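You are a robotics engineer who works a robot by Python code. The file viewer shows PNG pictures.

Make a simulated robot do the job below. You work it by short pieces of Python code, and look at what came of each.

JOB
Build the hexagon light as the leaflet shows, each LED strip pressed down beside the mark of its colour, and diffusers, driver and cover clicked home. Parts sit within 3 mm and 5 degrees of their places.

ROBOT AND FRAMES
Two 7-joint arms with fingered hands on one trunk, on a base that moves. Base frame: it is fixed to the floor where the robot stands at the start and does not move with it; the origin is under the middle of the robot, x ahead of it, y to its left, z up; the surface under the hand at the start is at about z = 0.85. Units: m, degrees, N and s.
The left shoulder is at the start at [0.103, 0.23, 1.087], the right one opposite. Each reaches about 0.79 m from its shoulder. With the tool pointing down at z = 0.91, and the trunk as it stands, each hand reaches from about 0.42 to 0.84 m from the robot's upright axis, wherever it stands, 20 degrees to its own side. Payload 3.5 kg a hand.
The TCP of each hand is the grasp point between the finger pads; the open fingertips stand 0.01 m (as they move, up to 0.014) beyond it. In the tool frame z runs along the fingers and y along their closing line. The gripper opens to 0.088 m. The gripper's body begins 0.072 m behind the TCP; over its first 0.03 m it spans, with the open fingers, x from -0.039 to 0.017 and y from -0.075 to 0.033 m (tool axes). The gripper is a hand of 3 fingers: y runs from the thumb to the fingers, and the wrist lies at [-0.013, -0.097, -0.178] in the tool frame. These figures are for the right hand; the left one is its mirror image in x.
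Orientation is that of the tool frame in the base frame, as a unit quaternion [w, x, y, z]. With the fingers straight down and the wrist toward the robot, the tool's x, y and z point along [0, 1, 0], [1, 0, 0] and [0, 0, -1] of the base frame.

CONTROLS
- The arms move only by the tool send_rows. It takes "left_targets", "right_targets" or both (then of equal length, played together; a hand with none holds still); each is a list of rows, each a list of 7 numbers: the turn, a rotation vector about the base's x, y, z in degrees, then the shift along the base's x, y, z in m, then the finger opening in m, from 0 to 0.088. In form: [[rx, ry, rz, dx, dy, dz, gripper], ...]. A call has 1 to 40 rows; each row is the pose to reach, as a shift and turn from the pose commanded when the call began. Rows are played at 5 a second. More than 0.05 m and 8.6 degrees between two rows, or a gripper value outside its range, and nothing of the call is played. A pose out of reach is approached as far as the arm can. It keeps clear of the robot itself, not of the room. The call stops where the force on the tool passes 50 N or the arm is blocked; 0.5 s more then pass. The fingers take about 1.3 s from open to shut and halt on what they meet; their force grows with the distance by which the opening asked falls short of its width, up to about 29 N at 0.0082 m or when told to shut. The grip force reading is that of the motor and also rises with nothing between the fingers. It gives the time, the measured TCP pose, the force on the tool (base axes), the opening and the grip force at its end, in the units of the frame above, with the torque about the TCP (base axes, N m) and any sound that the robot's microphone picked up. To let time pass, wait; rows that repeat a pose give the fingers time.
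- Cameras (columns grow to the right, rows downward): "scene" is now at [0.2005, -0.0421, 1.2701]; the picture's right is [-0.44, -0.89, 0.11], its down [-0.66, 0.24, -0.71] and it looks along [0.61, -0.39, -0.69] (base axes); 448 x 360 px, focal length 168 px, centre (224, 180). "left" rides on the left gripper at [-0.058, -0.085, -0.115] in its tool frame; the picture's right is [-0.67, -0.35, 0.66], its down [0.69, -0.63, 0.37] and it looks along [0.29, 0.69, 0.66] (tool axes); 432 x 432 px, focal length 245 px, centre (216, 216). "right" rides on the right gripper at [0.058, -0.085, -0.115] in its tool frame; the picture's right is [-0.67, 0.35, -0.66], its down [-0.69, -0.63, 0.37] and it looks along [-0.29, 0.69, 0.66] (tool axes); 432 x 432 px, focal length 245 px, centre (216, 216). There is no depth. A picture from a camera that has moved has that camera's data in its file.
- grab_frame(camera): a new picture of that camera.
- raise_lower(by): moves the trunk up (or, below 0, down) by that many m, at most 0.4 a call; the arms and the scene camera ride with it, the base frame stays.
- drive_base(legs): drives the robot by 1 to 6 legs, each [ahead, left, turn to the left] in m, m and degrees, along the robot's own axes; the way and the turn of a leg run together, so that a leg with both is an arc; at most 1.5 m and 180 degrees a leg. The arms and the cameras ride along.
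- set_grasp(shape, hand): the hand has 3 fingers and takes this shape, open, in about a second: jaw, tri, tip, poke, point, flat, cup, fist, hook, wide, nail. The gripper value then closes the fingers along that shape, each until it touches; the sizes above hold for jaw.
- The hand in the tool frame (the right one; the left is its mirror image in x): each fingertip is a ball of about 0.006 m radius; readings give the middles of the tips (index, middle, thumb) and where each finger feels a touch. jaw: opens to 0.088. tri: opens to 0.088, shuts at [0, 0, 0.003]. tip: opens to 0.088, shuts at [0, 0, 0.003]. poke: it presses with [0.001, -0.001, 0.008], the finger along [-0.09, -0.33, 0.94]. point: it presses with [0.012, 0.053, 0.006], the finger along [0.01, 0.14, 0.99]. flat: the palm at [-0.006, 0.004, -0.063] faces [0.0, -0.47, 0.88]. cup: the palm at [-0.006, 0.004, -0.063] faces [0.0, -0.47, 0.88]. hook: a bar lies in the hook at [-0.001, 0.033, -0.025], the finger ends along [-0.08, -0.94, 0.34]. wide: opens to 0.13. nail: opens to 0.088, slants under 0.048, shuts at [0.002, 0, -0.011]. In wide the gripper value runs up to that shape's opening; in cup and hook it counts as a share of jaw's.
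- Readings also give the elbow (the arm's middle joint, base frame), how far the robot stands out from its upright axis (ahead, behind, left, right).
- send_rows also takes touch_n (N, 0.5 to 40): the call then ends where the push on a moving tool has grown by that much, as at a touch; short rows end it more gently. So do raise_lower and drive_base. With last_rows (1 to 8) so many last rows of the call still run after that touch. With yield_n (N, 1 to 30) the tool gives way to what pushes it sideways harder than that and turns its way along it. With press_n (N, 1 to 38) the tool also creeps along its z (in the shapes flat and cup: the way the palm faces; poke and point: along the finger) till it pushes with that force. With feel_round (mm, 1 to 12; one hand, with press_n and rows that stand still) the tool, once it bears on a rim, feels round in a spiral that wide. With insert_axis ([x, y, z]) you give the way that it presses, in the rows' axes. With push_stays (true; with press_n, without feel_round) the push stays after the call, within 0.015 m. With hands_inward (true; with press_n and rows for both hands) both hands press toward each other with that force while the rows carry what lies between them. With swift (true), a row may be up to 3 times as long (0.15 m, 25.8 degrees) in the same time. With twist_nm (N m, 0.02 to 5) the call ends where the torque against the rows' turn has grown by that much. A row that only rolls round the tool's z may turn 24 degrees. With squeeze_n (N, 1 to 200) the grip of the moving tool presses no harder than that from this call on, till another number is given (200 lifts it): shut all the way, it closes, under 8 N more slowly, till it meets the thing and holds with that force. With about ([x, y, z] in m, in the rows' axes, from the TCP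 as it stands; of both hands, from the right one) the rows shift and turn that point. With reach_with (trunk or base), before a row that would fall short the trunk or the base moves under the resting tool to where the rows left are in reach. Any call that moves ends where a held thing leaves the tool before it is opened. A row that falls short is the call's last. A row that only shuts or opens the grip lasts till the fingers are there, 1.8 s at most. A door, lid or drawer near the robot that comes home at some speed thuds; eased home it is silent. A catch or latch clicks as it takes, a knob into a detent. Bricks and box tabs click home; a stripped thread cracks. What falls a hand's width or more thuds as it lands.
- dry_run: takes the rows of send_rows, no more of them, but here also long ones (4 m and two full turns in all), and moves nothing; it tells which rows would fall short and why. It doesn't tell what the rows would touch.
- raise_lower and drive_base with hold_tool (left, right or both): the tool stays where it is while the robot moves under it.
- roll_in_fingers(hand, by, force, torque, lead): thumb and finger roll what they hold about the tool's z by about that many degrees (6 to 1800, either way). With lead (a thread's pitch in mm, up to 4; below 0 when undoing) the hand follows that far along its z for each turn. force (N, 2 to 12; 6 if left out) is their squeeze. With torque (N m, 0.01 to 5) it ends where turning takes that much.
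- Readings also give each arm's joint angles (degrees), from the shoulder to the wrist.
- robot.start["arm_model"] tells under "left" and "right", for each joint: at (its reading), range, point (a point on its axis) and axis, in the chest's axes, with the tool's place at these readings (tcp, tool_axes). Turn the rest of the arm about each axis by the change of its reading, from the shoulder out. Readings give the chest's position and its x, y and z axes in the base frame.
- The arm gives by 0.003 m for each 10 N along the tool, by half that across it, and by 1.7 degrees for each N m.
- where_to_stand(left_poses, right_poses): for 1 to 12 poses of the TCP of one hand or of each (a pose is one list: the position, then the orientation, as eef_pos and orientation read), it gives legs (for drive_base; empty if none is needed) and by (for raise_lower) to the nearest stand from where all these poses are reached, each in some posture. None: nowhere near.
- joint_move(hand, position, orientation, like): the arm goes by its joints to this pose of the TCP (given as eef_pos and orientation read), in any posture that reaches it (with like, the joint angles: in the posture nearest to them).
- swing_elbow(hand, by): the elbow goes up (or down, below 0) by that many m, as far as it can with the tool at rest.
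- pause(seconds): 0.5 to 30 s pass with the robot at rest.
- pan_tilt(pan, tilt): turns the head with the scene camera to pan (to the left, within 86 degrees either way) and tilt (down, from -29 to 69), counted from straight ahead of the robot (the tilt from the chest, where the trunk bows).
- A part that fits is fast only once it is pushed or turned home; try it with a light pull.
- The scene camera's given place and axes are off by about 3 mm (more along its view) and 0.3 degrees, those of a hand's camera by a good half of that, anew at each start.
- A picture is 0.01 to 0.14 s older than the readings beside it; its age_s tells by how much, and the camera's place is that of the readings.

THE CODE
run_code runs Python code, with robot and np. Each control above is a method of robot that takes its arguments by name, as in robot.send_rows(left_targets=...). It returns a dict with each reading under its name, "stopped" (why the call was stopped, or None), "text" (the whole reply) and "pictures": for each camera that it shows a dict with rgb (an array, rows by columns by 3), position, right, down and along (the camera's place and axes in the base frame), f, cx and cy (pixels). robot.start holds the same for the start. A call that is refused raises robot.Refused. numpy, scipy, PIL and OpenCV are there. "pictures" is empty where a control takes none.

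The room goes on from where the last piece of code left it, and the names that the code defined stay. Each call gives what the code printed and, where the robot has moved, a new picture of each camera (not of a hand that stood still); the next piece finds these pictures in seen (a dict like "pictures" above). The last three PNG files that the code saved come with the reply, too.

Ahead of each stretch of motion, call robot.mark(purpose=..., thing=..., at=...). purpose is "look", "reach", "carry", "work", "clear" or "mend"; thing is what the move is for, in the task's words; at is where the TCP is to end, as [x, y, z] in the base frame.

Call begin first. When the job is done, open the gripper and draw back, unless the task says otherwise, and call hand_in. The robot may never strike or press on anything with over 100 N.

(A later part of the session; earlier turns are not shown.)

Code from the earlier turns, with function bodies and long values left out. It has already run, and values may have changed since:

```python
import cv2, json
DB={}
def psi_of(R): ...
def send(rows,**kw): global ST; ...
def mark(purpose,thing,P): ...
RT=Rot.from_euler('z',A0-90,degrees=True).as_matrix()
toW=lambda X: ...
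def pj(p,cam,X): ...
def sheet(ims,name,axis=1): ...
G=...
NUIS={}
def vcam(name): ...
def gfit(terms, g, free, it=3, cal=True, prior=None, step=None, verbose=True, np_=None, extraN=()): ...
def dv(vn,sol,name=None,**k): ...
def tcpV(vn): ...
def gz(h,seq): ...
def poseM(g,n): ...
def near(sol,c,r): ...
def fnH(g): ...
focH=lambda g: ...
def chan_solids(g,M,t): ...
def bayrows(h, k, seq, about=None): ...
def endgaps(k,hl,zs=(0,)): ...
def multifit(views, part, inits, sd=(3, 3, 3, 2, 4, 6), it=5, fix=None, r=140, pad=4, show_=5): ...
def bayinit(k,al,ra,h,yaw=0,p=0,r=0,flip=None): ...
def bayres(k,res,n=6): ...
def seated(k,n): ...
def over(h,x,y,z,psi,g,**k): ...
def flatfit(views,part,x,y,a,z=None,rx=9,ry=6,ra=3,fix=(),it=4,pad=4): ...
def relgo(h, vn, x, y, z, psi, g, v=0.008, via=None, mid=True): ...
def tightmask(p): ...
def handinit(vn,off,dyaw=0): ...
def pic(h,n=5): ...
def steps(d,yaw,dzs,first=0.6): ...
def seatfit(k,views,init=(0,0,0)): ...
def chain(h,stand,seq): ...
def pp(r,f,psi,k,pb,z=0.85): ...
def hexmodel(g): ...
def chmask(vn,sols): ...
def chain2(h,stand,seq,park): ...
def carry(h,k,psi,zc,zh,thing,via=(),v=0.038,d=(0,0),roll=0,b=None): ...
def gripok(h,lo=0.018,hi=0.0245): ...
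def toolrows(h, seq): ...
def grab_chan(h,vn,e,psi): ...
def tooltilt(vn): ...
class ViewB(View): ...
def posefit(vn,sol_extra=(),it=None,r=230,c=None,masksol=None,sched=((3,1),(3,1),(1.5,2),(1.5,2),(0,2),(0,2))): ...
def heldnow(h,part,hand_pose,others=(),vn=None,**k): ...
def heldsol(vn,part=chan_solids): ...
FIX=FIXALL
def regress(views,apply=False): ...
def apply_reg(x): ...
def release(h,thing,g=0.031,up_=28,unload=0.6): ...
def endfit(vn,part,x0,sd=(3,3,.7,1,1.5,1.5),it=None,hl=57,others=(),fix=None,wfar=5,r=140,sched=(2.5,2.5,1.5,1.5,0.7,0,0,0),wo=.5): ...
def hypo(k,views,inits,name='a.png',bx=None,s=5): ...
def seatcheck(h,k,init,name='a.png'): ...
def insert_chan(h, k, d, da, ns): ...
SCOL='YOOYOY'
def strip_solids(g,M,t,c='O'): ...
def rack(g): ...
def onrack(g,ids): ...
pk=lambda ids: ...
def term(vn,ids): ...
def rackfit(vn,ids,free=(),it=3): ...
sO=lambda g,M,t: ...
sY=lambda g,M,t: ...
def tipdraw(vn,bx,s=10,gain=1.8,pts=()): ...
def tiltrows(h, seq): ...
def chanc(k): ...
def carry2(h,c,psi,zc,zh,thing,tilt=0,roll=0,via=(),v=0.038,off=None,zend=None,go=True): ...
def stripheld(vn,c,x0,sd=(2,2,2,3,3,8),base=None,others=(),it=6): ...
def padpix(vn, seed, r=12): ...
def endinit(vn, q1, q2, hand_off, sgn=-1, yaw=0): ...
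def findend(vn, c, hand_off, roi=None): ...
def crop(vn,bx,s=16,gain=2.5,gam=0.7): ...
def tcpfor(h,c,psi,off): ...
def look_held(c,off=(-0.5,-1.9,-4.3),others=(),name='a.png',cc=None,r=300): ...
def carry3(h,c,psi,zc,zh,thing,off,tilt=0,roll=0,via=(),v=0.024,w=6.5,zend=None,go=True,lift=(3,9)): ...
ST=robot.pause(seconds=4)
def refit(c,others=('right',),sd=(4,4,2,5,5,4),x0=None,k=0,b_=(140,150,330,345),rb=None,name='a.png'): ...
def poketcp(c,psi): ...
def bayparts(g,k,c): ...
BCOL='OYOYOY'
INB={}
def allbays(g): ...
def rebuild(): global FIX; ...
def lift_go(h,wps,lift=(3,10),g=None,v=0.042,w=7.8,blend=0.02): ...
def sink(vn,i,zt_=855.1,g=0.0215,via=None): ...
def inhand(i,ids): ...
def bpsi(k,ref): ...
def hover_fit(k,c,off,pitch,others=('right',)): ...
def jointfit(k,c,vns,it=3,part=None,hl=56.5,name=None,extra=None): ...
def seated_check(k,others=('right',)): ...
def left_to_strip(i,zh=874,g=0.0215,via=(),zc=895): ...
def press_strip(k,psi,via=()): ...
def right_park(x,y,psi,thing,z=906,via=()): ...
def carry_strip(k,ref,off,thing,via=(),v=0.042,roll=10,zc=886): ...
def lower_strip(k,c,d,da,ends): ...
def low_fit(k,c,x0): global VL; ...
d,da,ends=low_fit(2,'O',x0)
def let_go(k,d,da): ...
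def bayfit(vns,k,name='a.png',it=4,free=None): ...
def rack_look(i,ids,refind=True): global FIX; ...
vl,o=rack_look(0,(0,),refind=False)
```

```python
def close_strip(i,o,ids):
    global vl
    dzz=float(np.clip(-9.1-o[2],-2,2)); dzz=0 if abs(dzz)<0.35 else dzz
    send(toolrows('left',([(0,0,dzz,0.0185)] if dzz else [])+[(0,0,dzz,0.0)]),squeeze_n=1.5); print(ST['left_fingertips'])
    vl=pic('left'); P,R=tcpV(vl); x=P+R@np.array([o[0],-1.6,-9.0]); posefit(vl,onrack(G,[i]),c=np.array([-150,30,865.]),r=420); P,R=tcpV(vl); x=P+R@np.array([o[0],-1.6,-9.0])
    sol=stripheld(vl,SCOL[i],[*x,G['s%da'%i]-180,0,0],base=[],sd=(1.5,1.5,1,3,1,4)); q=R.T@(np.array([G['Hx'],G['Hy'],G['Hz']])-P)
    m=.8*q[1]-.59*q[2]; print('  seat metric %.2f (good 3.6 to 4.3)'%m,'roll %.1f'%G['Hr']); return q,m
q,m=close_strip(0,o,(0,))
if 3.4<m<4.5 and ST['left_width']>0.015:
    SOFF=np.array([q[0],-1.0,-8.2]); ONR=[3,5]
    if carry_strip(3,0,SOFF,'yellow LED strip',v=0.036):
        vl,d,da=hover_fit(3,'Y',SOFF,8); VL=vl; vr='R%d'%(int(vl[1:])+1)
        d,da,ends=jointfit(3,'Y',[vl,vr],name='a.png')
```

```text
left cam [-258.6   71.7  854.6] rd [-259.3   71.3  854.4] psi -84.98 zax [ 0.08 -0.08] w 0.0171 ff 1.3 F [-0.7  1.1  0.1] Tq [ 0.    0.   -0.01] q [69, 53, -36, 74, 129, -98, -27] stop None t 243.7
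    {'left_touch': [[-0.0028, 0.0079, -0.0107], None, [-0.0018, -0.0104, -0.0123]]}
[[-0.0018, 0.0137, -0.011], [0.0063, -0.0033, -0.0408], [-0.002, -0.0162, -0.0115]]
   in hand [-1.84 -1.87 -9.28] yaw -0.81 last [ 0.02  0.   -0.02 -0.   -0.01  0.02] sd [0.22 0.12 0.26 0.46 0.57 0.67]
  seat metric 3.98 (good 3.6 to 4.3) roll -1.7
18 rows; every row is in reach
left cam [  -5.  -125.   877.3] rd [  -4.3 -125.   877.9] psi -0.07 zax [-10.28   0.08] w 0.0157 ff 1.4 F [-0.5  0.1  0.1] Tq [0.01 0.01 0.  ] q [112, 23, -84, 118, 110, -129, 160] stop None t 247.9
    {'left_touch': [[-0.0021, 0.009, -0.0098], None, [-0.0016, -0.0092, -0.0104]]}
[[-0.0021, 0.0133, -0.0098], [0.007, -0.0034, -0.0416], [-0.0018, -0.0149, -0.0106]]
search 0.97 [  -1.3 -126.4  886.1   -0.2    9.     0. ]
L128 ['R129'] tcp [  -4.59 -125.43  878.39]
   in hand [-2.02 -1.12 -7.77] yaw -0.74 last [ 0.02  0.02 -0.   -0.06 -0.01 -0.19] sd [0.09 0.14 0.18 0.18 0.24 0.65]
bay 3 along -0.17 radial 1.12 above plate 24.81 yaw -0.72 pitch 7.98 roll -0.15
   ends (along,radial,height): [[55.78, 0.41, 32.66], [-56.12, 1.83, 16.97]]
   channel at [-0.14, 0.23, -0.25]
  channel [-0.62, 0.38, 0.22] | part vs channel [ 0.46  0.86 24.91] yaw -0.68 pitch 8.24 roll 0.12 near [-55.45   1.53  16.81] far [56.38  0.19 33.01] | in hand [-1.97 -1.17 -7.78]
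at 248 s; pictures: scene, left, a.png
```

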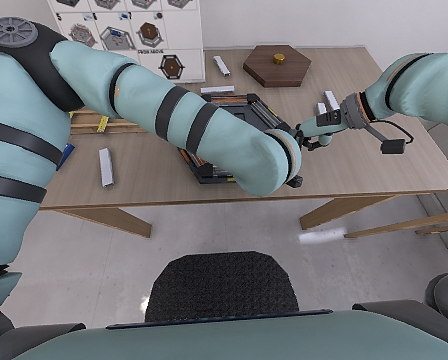

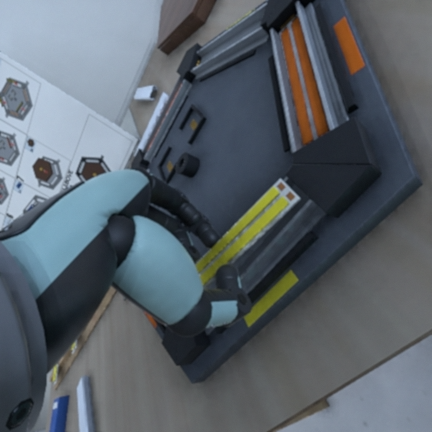

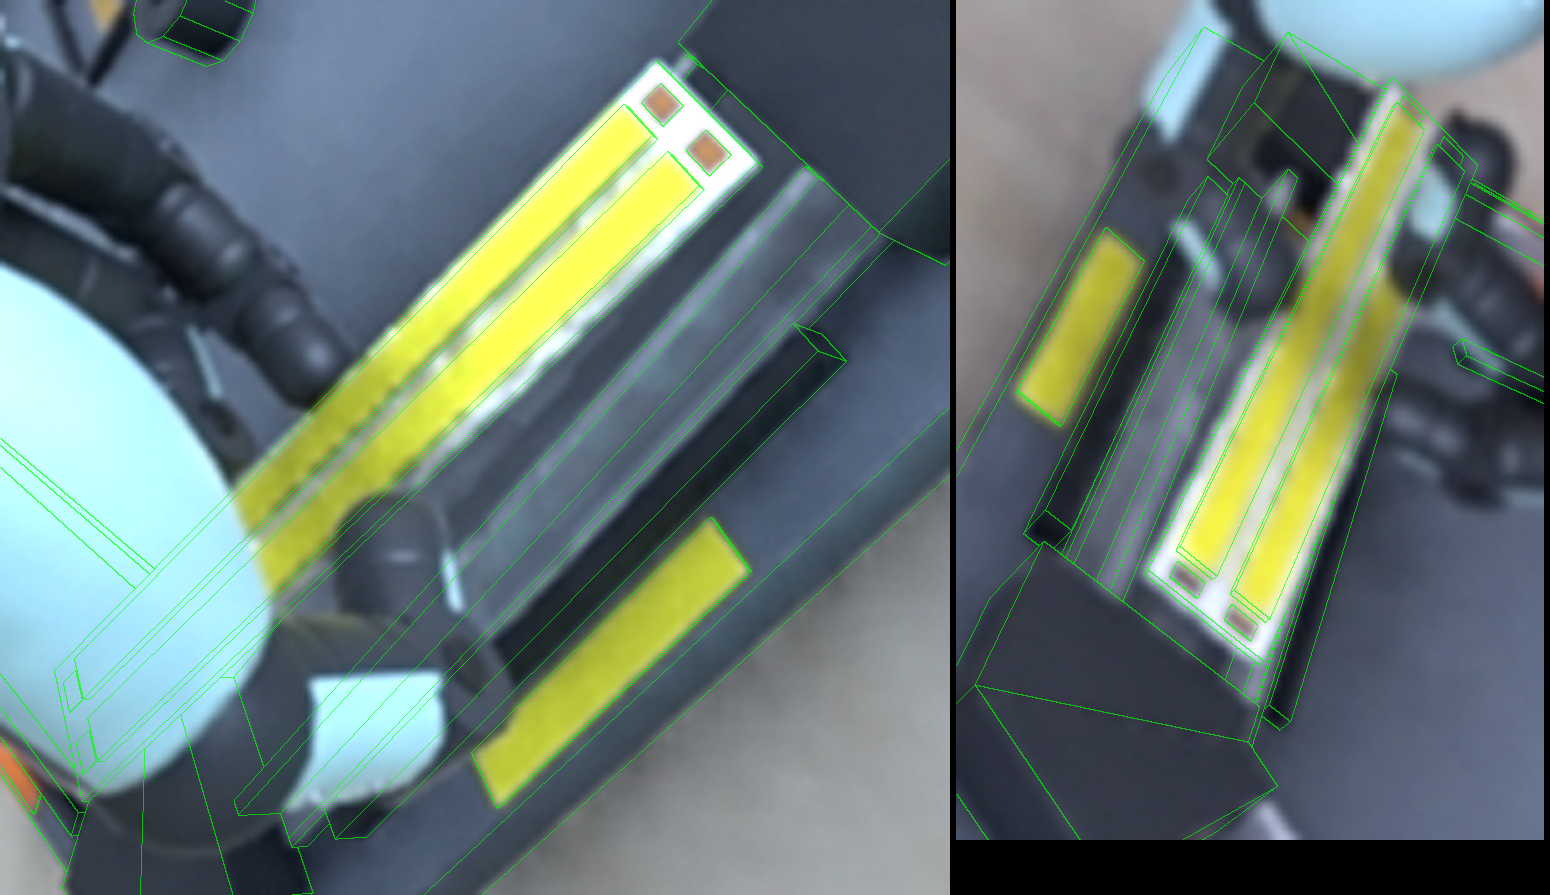

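```python
x0=lower_strip(3,'Y',d,da,ends); print(ST['left_fingertips']); d,da,ends=low_fit(3,'Y',x0)
```

```text
shift -0.53 -0.86 -9.25 yaw 0.68
left cam [  -3.2 -123.3  867.9] rd [  -3.1 -123.5  868.6] psi 0.73 zax [-10.39  -0.11] w 0.0158 ff 1.0 F [0.6 0.7 1.2] Tq [ 0.04 -0.04  0.  ] q [111, 22, -85, 116, 109, -129, 161] stop None t 249.0
    {'left_touch': [[-0.0048, 0.0085, -0.0074], None, [-0.0021, -0.0097, -0.0118]]}
[[-0.0022, 0.0129, -0.0104], [0.007, -0.0034, -0.0416], [-0.0018, -0.0149, -0.0106]]
L130 ['R131'] tcp [  -3.82 -124.    869.24]
   in hand [-2.11 -1.14 -7.84] yaw -0.56 last [ 0.01 -0.04  0.06  0.02  0.04 -0.06] sd [0.1  0.16 0.2  0.24 0.33 0.68]
bay 3 along -1.07 radial -0.37 above plate 15.72 yaw 0.35 pitch 8.11 roll 1.23
   ends (along,radial,height): [[54.86, -0.02, 23.69], [-57.0, -0.71, 7.75]]
   channel at [-0.62, 0.38, 0.22]
  channel [-0.61, 0.52, 0.41] | part vs channel [-0.41 -0.89 15.65] yaw 0.10 pitch 8.25 roll 1.56 near [-56.33  -0.99   7.54] far [55.5  -0.79 23.76] | in hand [-2.06 -1.   -7.67]
at 249 s; pictures: scene, left, a.png
```

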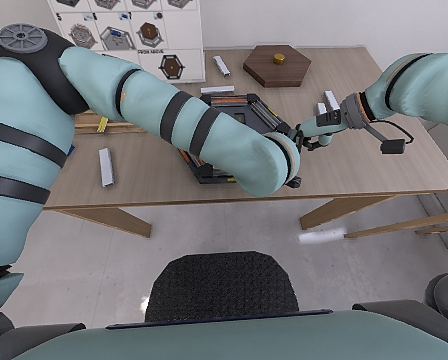

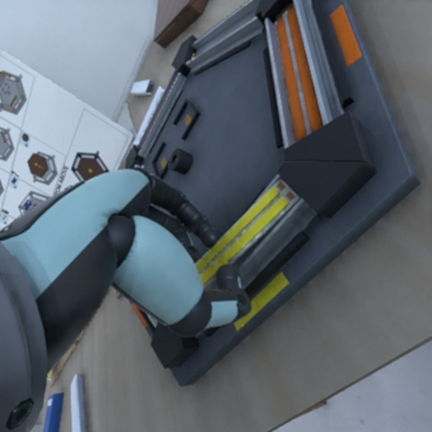

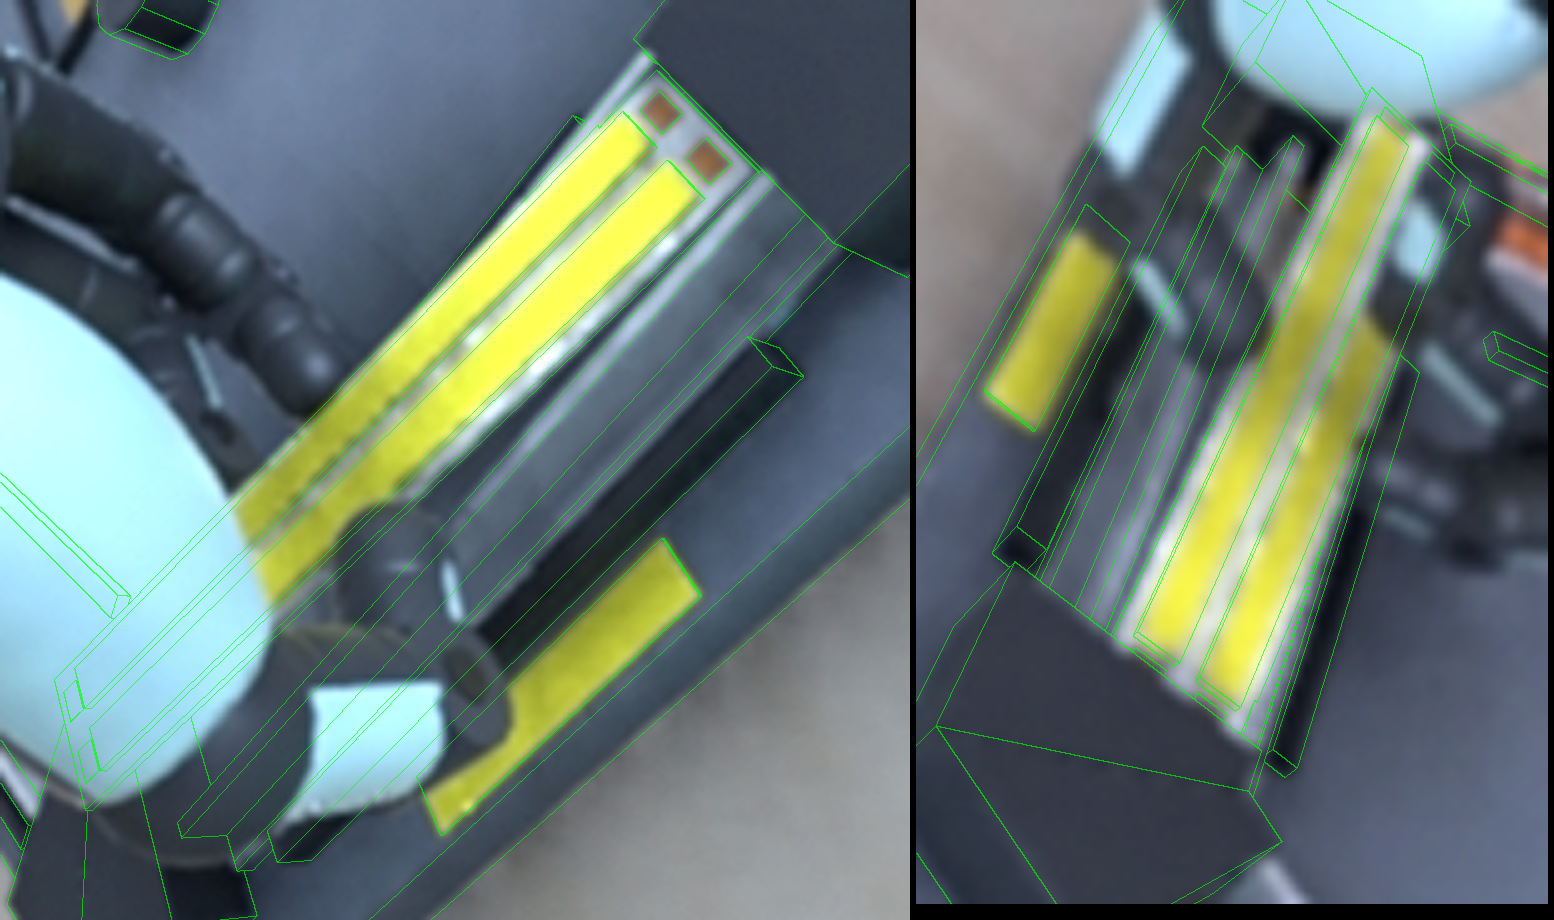

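```python
let_go(3,d*0.7,da)
```

```text
left cam [  -4.4 -125.3  867.8] rd [  -3.7 -123.6  867.4] psi 0.73 zax [-10.37  -0.19] w 0.0218 ff 0.0 F [-0.5 -1.   0. ] Tq [-0.03 -0.01 -0.01] q [111, 22, -85, 117, 109, -129, 161] stop None t 250.2
b3x=-0.73(0.36) b3y=0.23(0.04) b3a=0.20(0.06) t3x=0.07(0.38) t3y=0.22(0.18) t3a=-0.18(0.11) t3z=0.85(0.24)
rms ['L132 5.3', 'L132 4.2', 'R133 3.0', 'R133 4.0'] last step 0.18
at 250 s; pictures: scene, left, a.png
```

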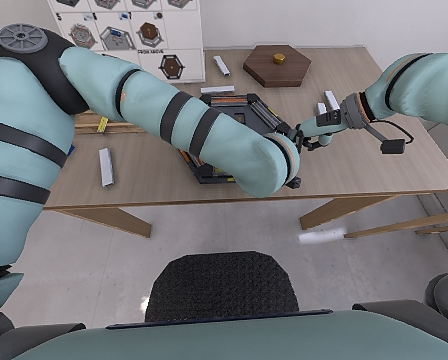

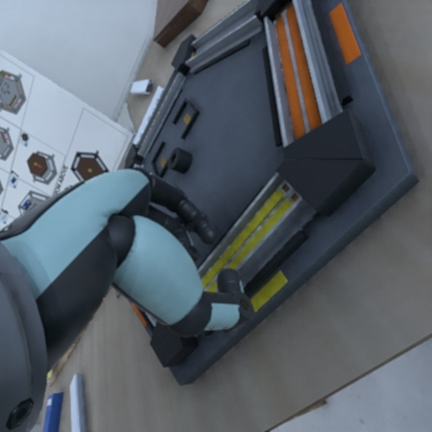

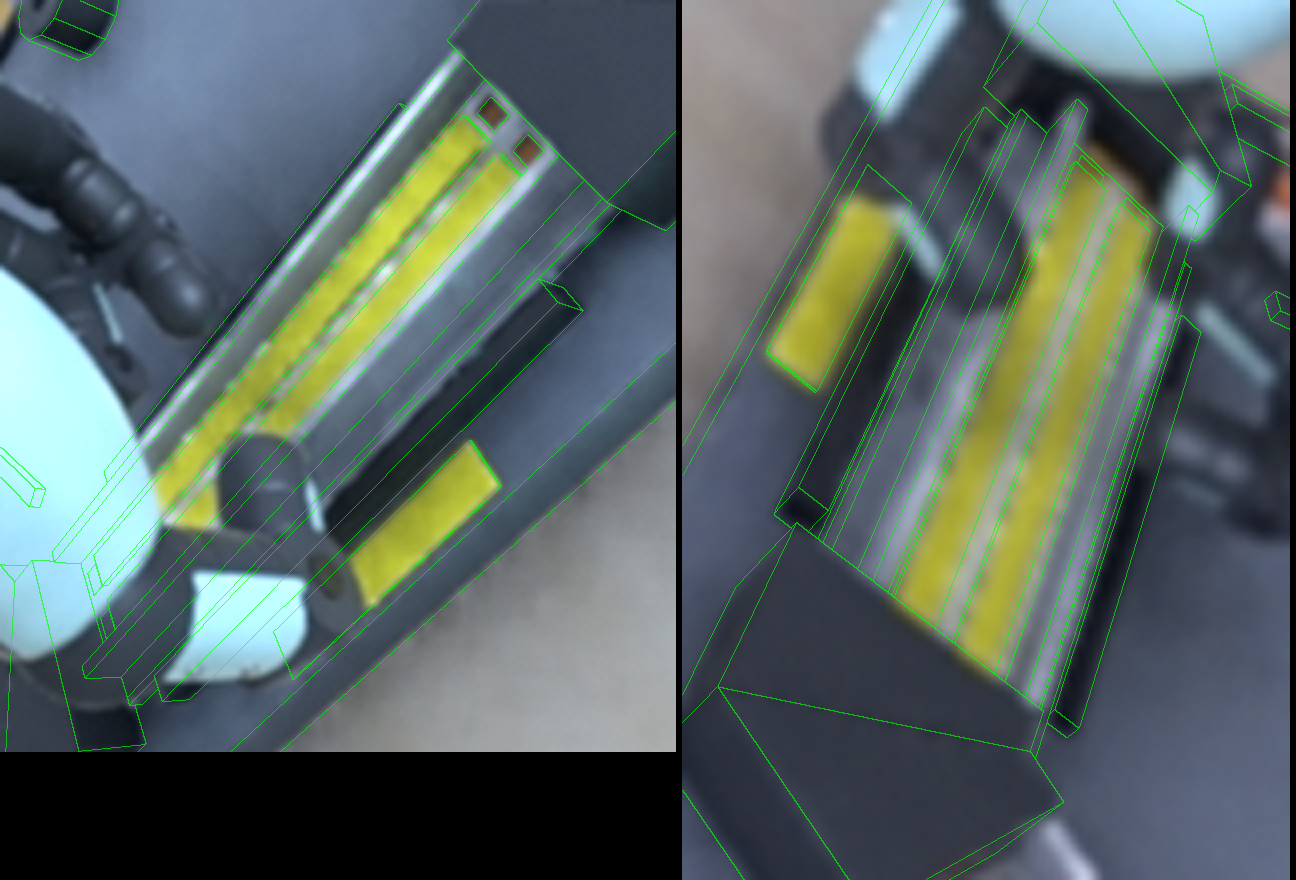

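```python
if left_to_strip(3,zh=872): press_strip(3,75)
```

```text
16 rows; every row is in reach
left cam [-375.9   74.   874.7] rd [-378.1   75.   874.9] psi -90.66 zax [ 0.23 -0.45] w 0.0222 ff 0.0 F [ 0.3  0.8 -0.8] Tq [-0.02 -0.03  0.  ] q [71, 58, -33, 57, 144, -117, -40] stop None t 254.0
6 rows; every row is in reach
right cam [   1.  -124.   881.9] rd [   1.7 -123.6  881.9] psi 75.05 zax [0.15 0.01] w 0.0 ff 0.2 F [-0.6  0.4 -0.1] Tq [-0.04  0.01  0.  ] q [77, 61, -57, 131, 98, -71, 32] stop None t 256.3
   off -1.1 -1.0 z 882.0
right cam [   0.4 -124.2  876.5] rd [   0.3 -123.6  875.9] psi 75.09 zax [0.2  0.23] w 0.0 ff 0.1 F [0.2 0.4 2.2] Tq [-0.01 -0.    0.  ] q [76, 60, -57, 131, 97, -70, 32] stop stopped in row 5 (right hand): the force on the tool changed by as much as was asked; the commanded pose now lies on the row's line, as far along as the tool got t 257.8
    {'right_touch': [[0.0044, 0.0028, 0.0084], None, None], 'heard': 'snap', 'stopped in row 5 (right hand)': "the force on the tool changed by as much as was asked; the commanded pose now lies on the row's line, as far along as the tool got"}
at 258 s; pictures: scene, right, left
```

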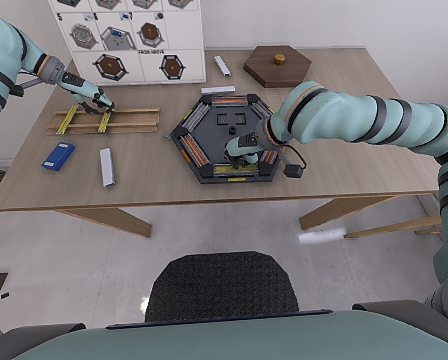

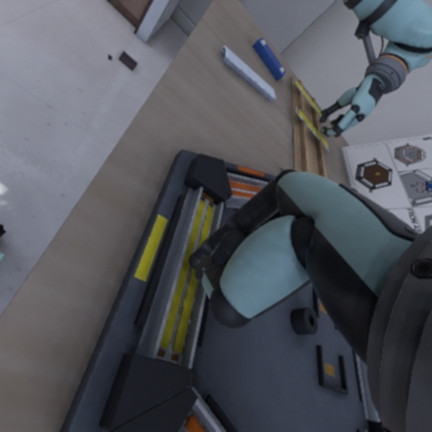

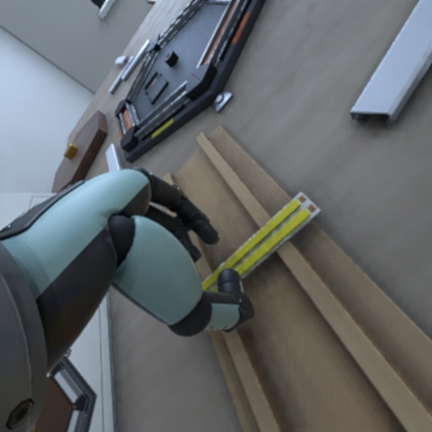

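```python
G['t3z']=0.1; rebuild()
right_park(245,50,75,'yellow LED strip')
vl,o=rack_look(3,(3,))
mark('reach','yellow LED strip',toW([G['s3x'],G['s3y'],855.5]))
sink(vl,3,zt_=855.7,g=0.0215,via=863); vl,o=rack_look(3,(3,),refind=False)
sheet([dv(vl,rack(G)+onrack(G,(3,)),s=4,gain=1.6,bx=(160,110,432,432))],'a.png')
```

```text
11 rows; every row is in reach
right cam [245.6  50.5 904. ] rd [244.6  50.6 905.2] psi 74.77 zax [-0.1  -0.14] w 0.0 ff 0.0 F [-0.  -0.2  0.5] Tq [-0.    0.03 -0.01] q [70, 73, -44, 81, 140, -89, -28] stop None t 261.0
fit [-381.51   69.53   89.55] last [-0. -0. -0.] rms [6.4]
s3x=-381.13(0.13) s3y=69.77(0.11) s3a=89.55(0.07)
rms ['L135 6.5', 'L135 8.0'] last step 0.08
L135 [-0.04  2.13 -2.61 -0.03  0.14  0.04]
tcp [-379.04   74.8   875.59]
L135 strip in hand [-4.96 -2.03 11.22] yaw 0.22
left cam [-377.1   71.6  853. ] rd [-378.6   73.1  854. ] psi -90.59 zax [ 0.29 -0.02] w 0.0222 ff 0.1 F [1.  0.  0.3] Tq [0.   0.02 0.01] q [68, 58, -32, 58, 142, -114, -42] stop None t 262.5
k_a=-0.20(0.00)
rms ['L136 7.2', 'L136 8.3'] last step 0.00
L136 [-0.93  0.79 -3.26 -0.06  0.22  0.02]
tcp [-379.86   71.6   855.1 ]
L136 strip in hand [-1.86 -1.23 -9.32] yaw 0.19
at 263 s; pictures: scene, right, left, a.png
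```

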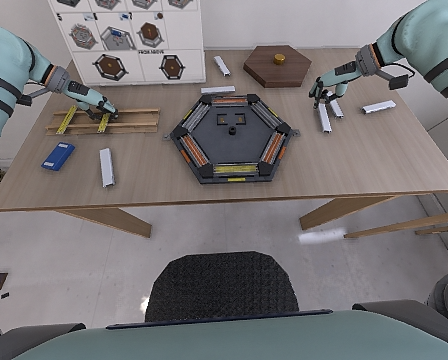

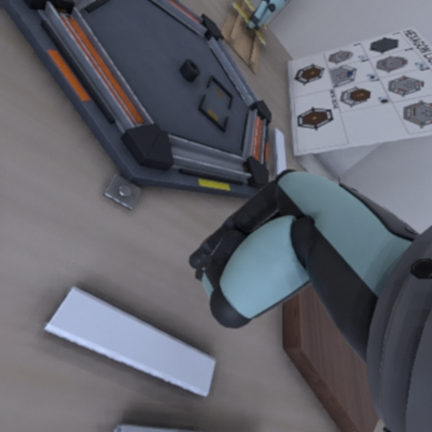

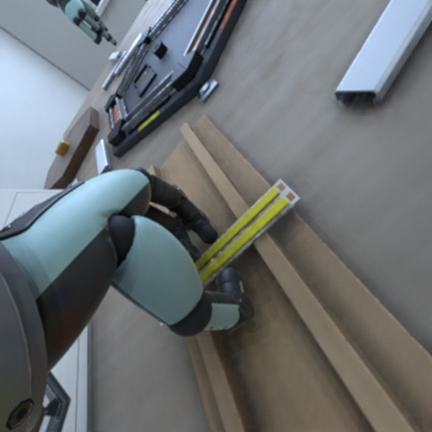

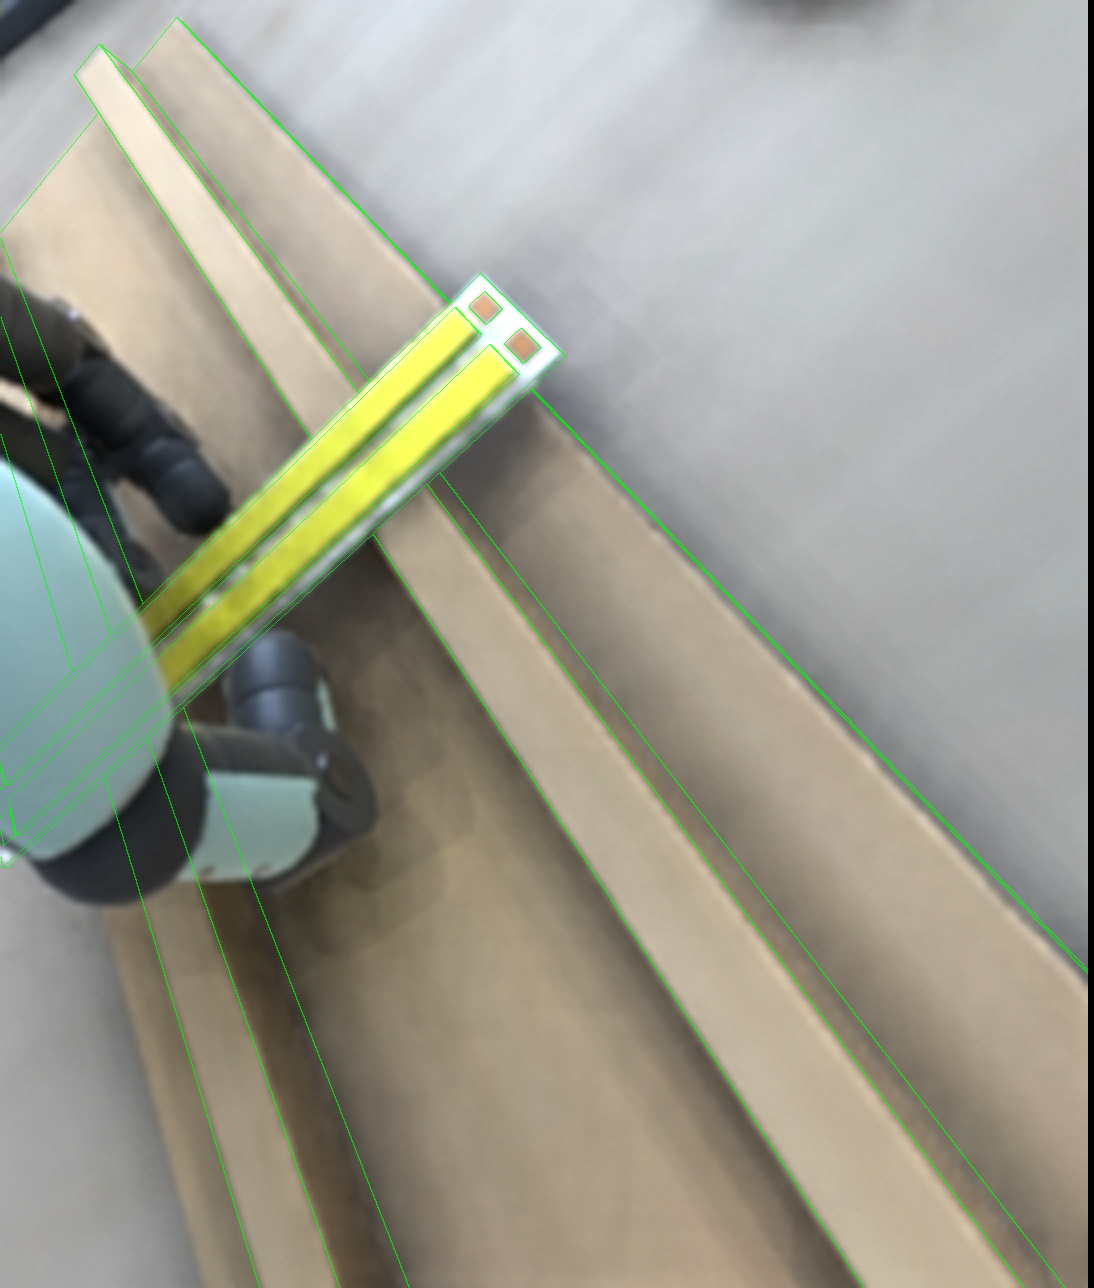

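```python
o[2]=-9.65
q,m=close_strip(3,o,(3,))
if 3.4<m<4.45 and ST['left_width']>0.015:
    SOFF=np.array([q[0],-1.0,-8.2]); ONR=[5]
    if carry_strip(1,-60,SOFF,'yellow LED strip',v=0.042):
        vl,d,da=hover_fit(1,'Y',SOFF,8); VL=vl; vr='R%d'%(int(vl[1:])+1)
        d,da,ends=jointfit(1,'Y',[vl,vr],name='a.png')
```

```text
left cam [-376.9   71.7  853.1] rd [-378.4   73.2  854.1] psi -90.61 zax [ 0.26 -0.01] w 0.0168 ff 1.7 F [0.  0.  0.8] Tq [ 0.01 -0.03  0.02] q [68, 58, -32, 58, 142, -114, -42] stop None t 263.6
    {'left_touch': [[-0.0021, 0.0083, -0.011], None, [-0.0013, -0.0096, -0.0127]]}
[[-0.0022, 0.0131, -0.0103], [0.0066, -0.0029, -0.0408], [-0.0015, -0.0166, -0.0121]]
   in hand [-1.76 -1.05 -9.25] yaw -0.22 last [ 0.02  0.   -0.03 -0.05 -0.06 -0.03] sd [0.22 0.12 0.25 0.42 0.51 0.7 ]
  seat metric 4.61 (good 3.6 to 4.3) roll 0.6
at 264 s; pictures: scene, left
```

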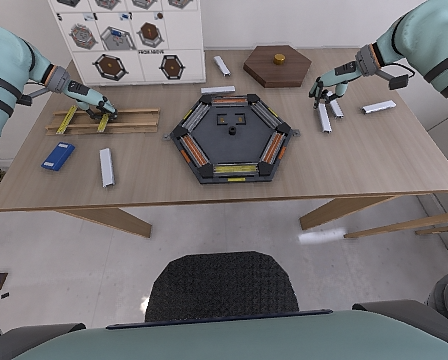

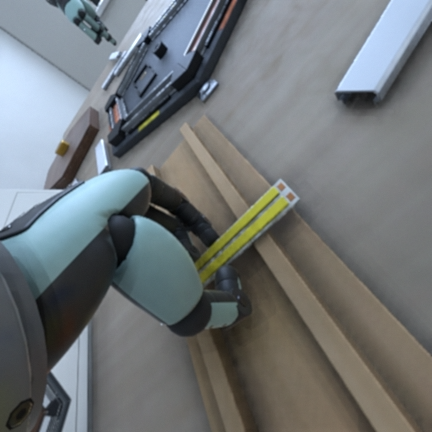

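```python
send(toolrows('left',[(0,0,0.3,0.0200),(0,0,1.2,0.0200),(0,0,1.2,0.0)]),squeeze_n=1.5); print(ST['left_fingertips'])
def seat_metric(i,ox):
    global vl
    vl=pic('left'); posefit(vl,onrack(G,[i]),c=np.array([-150,30,865.]),r=420); P,R=tcpV(vl); x=P+R@np.array([ox,-1.6,-9.0])
    sol=stripheld(vl,SCOL[i],[*x,G['s%da'%i]-180,0,0],base=[],sd=(1.5,1.5,1,3,1,4)); q=R.T@(np.array([G['Hx'],G['Hy'],G['Hz']])-P)
    m=.8*q[1]-.59*q[2]; print('  seat metric %.2f'%m,'roll %.1f'%G['Hr']); return q,m
q,m=seat_metric(3,-1.8)
if 3.5<m<4.4 and ST['left_width']>0.015:
    SOFF=np.array([q[0],-1.0,-8.2]); ONR=[5]
    if carry_strip(1,-60,SOFF,'yellow LED strip',v=0.042):
        vl,d,da=hover_fit(1,'Y',SOFF,8); VL=vl; vr='R%d'%(int(vl[1:])+1)
        d,da,ends=jointfit(1,'Y',[vl,vr],name='a.png')
```

```text
left cam [-377.7   69.9  855.4] rd [-378.8   71.5  855.8] psi -90.65 zax [ 0.12 -0.05] w 0.0151 ff 1.3 F [-0.6  0.1  0.2] Tq [0.05 0.02 0.01] q [68, 58, -32, 58, 142, -114, -42] stop None t 265.0
    {'left_touch': [[-0.0015, 0.0078, -0.0098], None, [-0.0013, -0.0114, -0.0112]]}
[[-0.0018, 0.0116, -0.0094], [0.0066, -0.0029, -0.0408], [-0.0025, -0.0159, -0.0126]]
   in hand [-2.29 -2.81 -8.3 ] yaw -0.60 last [-0.13  0.08  0.03  0.03  0.08  1.45] sd [0.28 0.16 0.32 0.49 0.61 0.96]
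  seat metric 2.64 roll -2.5
at 265 s; pictures: scene
```

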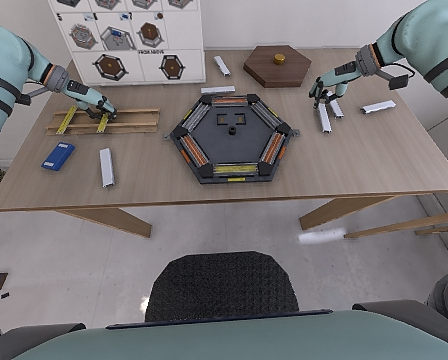

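```python
def tipshift(vn,ref='L115'):
    out=[]
    for bx_ in ((198,214,216,238),(216,275,240,290)):
        f=lambda v:cv2.resize(DB[v]['rgb'].astype(np.float32).mean(2),None,fx=4,fy=4,interpolation=cv2.INTER_CUBIC)
        A,B=np.log(f(ref).clip(8)+10),np.log(f(vn).clip(8)+10); x0,y0,x1,y1=[4*v for v in bx_]; m=14
        r=cv2.matchTemplate(B[y0-m:y1+m,x0-m:x1+m],A[y0:y1,x0:x1],cv2.TM_CCOEFF_NORMED); j,i=np.unravel_index(r.argmax(),r.shape); out.append(((i-m)/4,(j-m)/4,round(float(r.max()),2)))
    return out
for v in ('L82','L84','L96','L97','L99','L115','L117','L126','L128','L137',vl): print(v,DB[v]['st']['left_width'],tipshift(v))
sheet([crop(v,(190,205,255,300),s=6,gain=2) for v in ('L96','L115','L126','L137',vl)],'a.png')
v2=vl; NUIS[v2]=np.zeros(6); F0=FIX; FIX=F0+rack(G); posefit(v2,onrack(G,[3]),c=np.array([-150,30,865.]),r=420); FIX=F0
rackfit(v2,(3,),free=pk((3,)),it=5); P,R=tcpV(v2); print((R.T@(np.array([G['s3x'],G['s3y'],G['s_z']])-P)).round(2))
```

```text
L82 0.0162 [(np.float64(-1.25), np.float64(-0.5), 0.79), (np.float64(0.0), np.float64(-1.75), 0.32)]
L84 0.0158 [(np.float64(2.25), np.float64(3.0), 0.84), (np.float64(-0.5), np.float64(-1.5), 0.3)]
L96 0.0166 [(np.float64(0.25), np.float64(0.75), 0.81), (np.float64(0.0), np.float64(0.5), 0.88)]
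L97 0.016 [(np.float64(-0.25), np.float64(0.25), 0.87), (np.float64(-0.75), np.float64(-0.25), 0.81)]
L99 0.016 [(np.float64(0.75), np.float64(0.5), 0.85), (np.float64(-0.25), np.float64(0.25), 0.77)]
L115 0.0173 [(np.float64(0.0), np.float64(0.0), 1.0), (np.float64(0.0), np.float64(0.0), 1.0)]
L117 0.0158 [(np.float64(0.75), np.float64(0.25), 0.89), (np.float64(-1.0), np.float64(-1.75), 0.33)]
L126 0.0171 [(np.float64(0.25), np.float64(0.25), 0.97), (np.float64(-0.25), np.float64(0.75), 0.97)]
L128 0.0157 [(np.float64(-0.5), np.float64(-1.5), 0.84), (np.float64(-0.75), np.float64(-2.5), 0.37)]
L137 0.0168 [(np.float64(0.5), np.float64(0.5), 0.96), (np.float64(-0.75), np.float64(1.0), 0.98)]
L138 0.0151 [(np.float64(2.0), np.float64(1.5), 0.95), (np.float64(-0.25), np.float64(0.75), 0.98)]
s3x=-382.25(0.18) s3y=68.96(0.13) s3a=88.43(0.11)
rms ['L138 8.9', 'L138 8.3'] last step 0.30
L138 [-1.44  1.8  -2.96 -0.07  0.06  0.01]
tcp [-380.55   71.31  857.44]
[-2.38 -1.68 -6.97]
at 265 s; pictures: a.png
```

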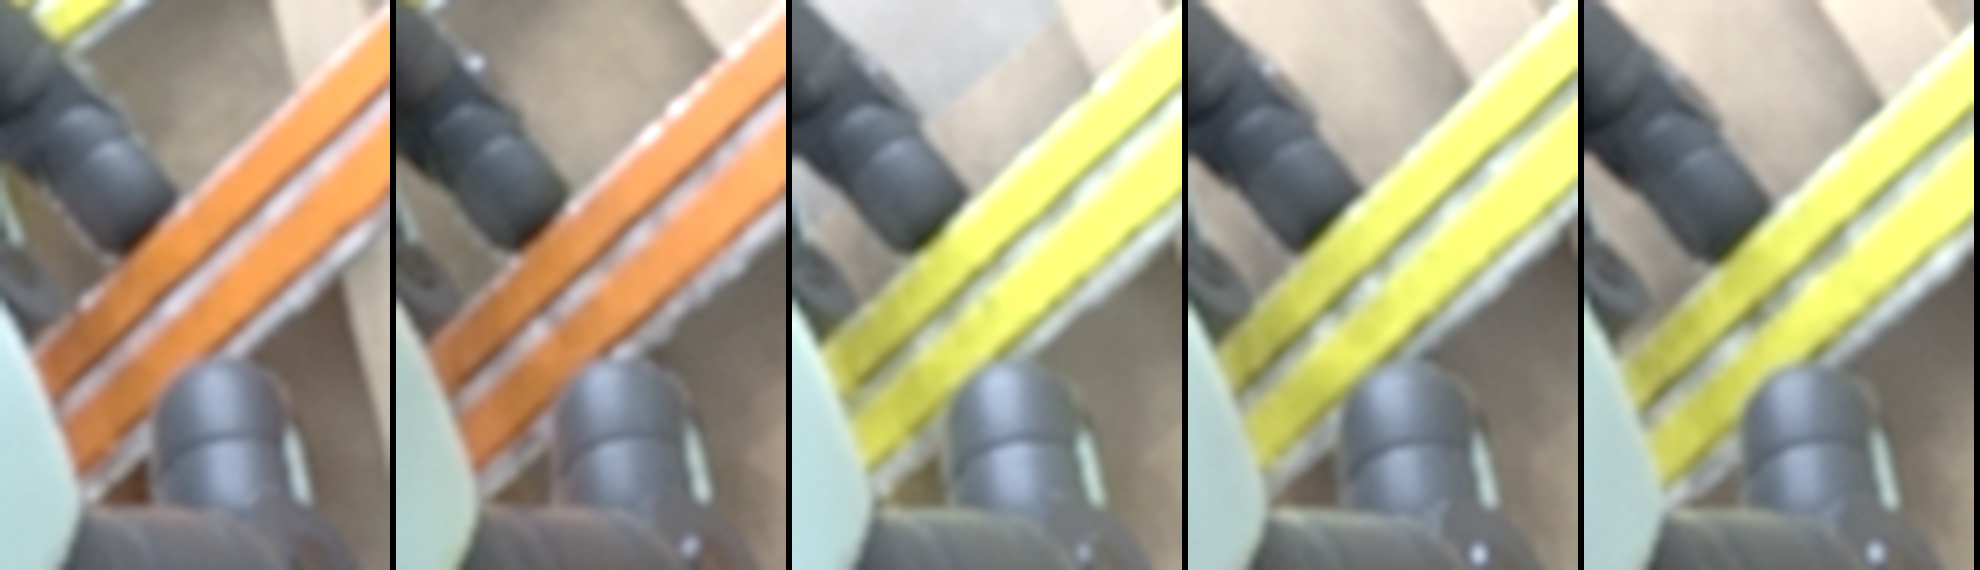

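```python
send(gz('left',[(-1.0,0.0190),(-1.6,0.0190),(-1.6,0.0)]),squeeze_n=1.5); print(ST['left_fingertips'])
q,m=seat_metric(3,-2.2); print(tipshift(vl))
v2=vl; NUIS[v2]=NUIS['L138'].copy(); F0=FIX; FIX=F0+rack(G); posefit(v2,onrack(G,[3]),c=np.array([-150,30,865.]),r=420); FIX=F0
rackfit(v2,(3,),free=pk((3,)),it=5); P,R=tcpV(v2); print((R.T@(np.array([G['s3x'],G['s3y'],G['s_z']])-P)).round(2))
sheet([crop(v,(190,205,255,300),s=6,gain=2) for v in ('L96','L115','L126','L137',vl)],'a.png')
```

```text
left cam [-377.2   70.6  856.5] rd [-377.7   71.6  854.9] psi -90.59 zax [ 0.16 -0.04] w 0.0153 ff 1.8 F [-0.7  0.3  0.4] Tq [-0.04 -0.01  0.02] q [68, 58, -32, 59, 142, -114, -42] stop None t 265.8
    {'left_touch': [[-0.0015, 0.0075, -0.0097], None, [-0.0034, -0.0117, -0.011]]}
[[-0.0018, 0.0116, -0.0094], [0.0066, -0.0029, -0.0408], [-0.0021, -0.0162, -0.0108]]
   in hand [-2.14 -2.3  -9.03] yaw -0.84 last [-0.02  0.    0.02 -0.01 -0.02 -0.03] sd [0.24 0.11 0.28 0.46 0.57 0.71]
  seat metric 3.49 roll -0.4
[(np.float64(1.25), np.float64(1.5), 0.96), (np.float64(-0.25), np.float64(0.5), 0.97)]
s3x=-381.37(0.16) s3y=68.91(0.12) s3a=88.51(0.07)
rms ['L139 7.1', 'L139 8.3'] last step 0.02
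L139 [ 0.46  1.87 -1.26 -0.03  0.14  0.06]
tcp [-379.62   71.02  856.12]
[-2.14 -1.72 -8.29]
at 266 s; pictures: scene, a.png
```

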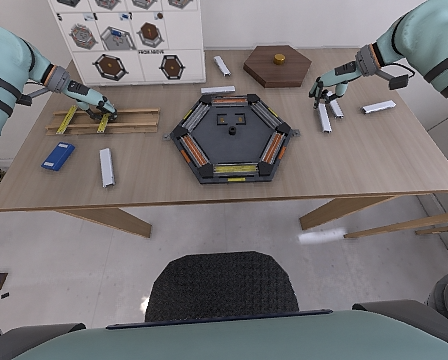

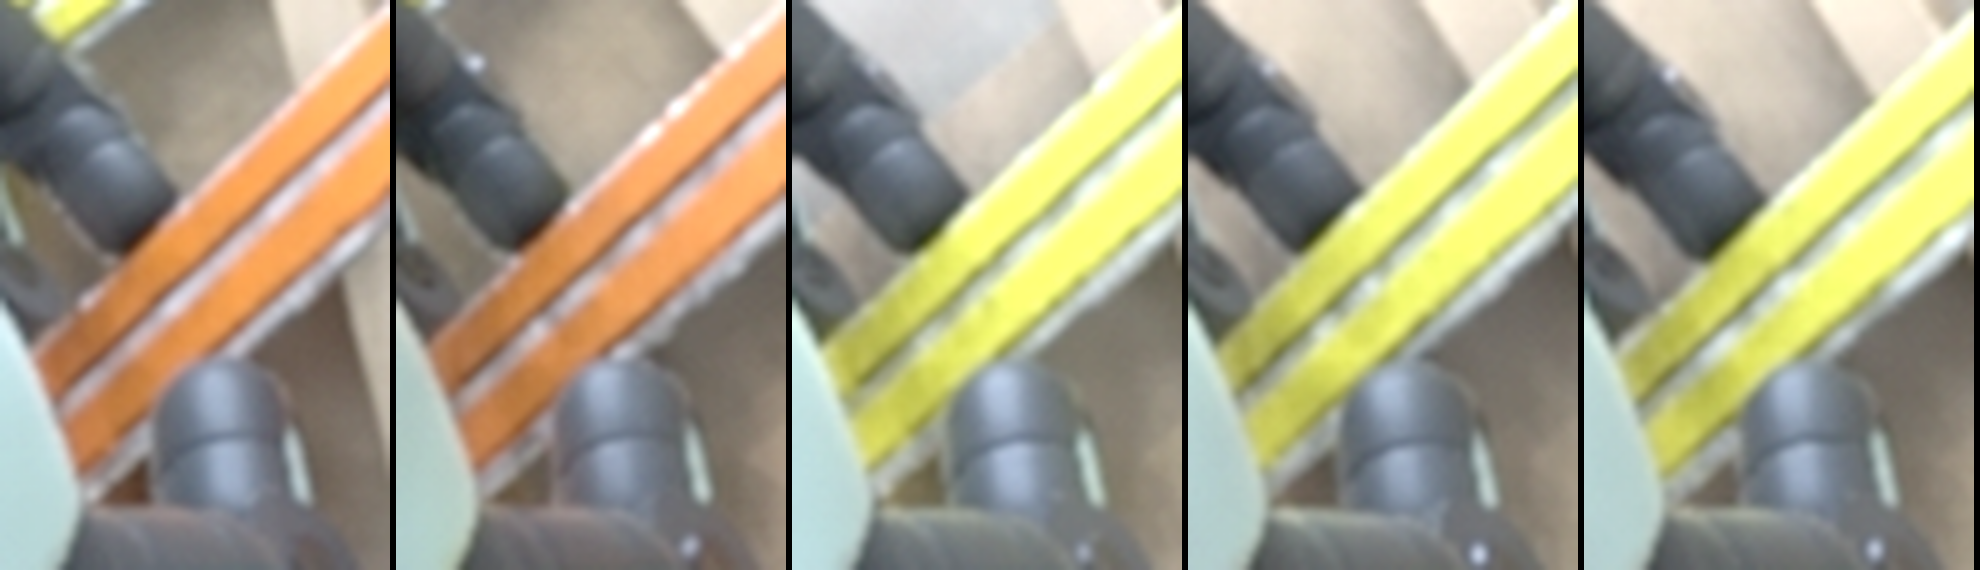

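```python
import inspect
ONR=[5]; SOFF=np.array([-2.14,-1.5,-8.0])
ok=carry_strip(1,-60,SOFF,'yellow LED strip'); print(ok, ST['left_gripper'] if 'left_gripper' in ST else [k for k in ST.keys()])
```

```text
18 rows; every row is in reach
left cam [106.4  65.9 873.9] rd [106.8  65.6 874.7] psi -59.45 zax [-5.18  8.64] w 0.0148 ff 1.5 F [-0.1 -0.3  0.1] Tq [-0.01 -0.03  0.03] q [93, 11, -56, 66, 77, -77, 30] stop None t 269.9
    {'left_touch': [[-0.0016, 0.0077, -0.0103], None, [-0.0016, -0.0095, -0.011]]}
[[-0.0018, 0.0116, -0.0094], [0.0067, -0.0028, -0.042], [-0.0021, -0.0162, -0.0108]]
True ['stopped', 'text', 'time_s', 'left_eef_pos', 'left_orientation', 'left_wrist_force', 'left_torque', 'left_width', 'left_finger_force', 'left_shape', 'left_fingertips', 'left_touch', 'left_joint angles', 'left_elbow', 'right_eef_pos', 'right_orientation', 'right_wrist_force', 'right_torque', 'right_width', 'right_finger_force', 'right_shape', 'right_fingertips', 'right_joint angles', 'right_elbow', "left joints allow a turn about the tool's z of", 'trunk travel left (down, up)', 'robot x, y, heading', 'stands out', 'chest position', 'chest axes', 'head pan, tilt', 'pictures']
at 270 s; pictures: scene, left
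```

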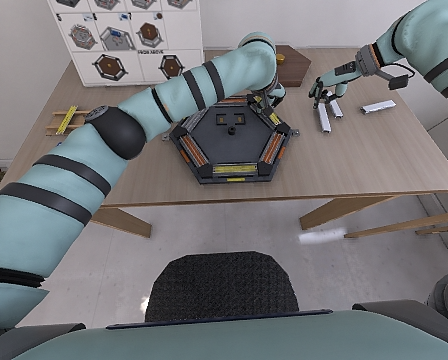

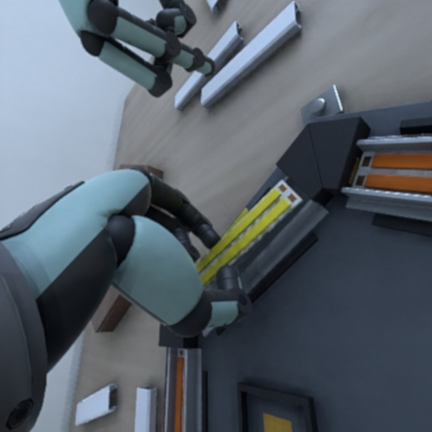

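```python
vl,d,da=hover_fit(1,'Y',SOFF,8); VL=vl
d,da,ends=jointfit(1,'Y',[vl,'R%d'%(int(vl[1:])+1)],name='a.png')
```

```text
search 0.92 [107.6  62.2 883.  -59.7  10.    0. ]
L141 ['R142'] tcp [107.2   65.92 875.55]
   in hand [-2.1  -1.51 -7.78] yaw -0.59 last [ 0.01 -0.03 -0.01 -0.   -0.04 -0.07] sd [0.11 0.11 0.14 0.17 0.2  0.62]
bay 1 along -1.03 radial 1.36 above plate 22.00 yaw -0.11 pitch 9.07 roll 0.29
   ends (along,radial,height): [[-56.82, 1.47, 30.91], [54.77, 1.25, 13.09]]
   channel at [-0.53, 1.8, -0.03]
  channel [0.08, 1.54, -0.04] | part vs channel [-0.92  0.02 21.96] yaw -0.01 pitch 9.09 roll 0.55 near [54.87  0.01 13.03] far [-56.71   0.03  30.88] | in hand [-2.05 -1.35 -7.59]
at 270 s; pictures: a.png
```

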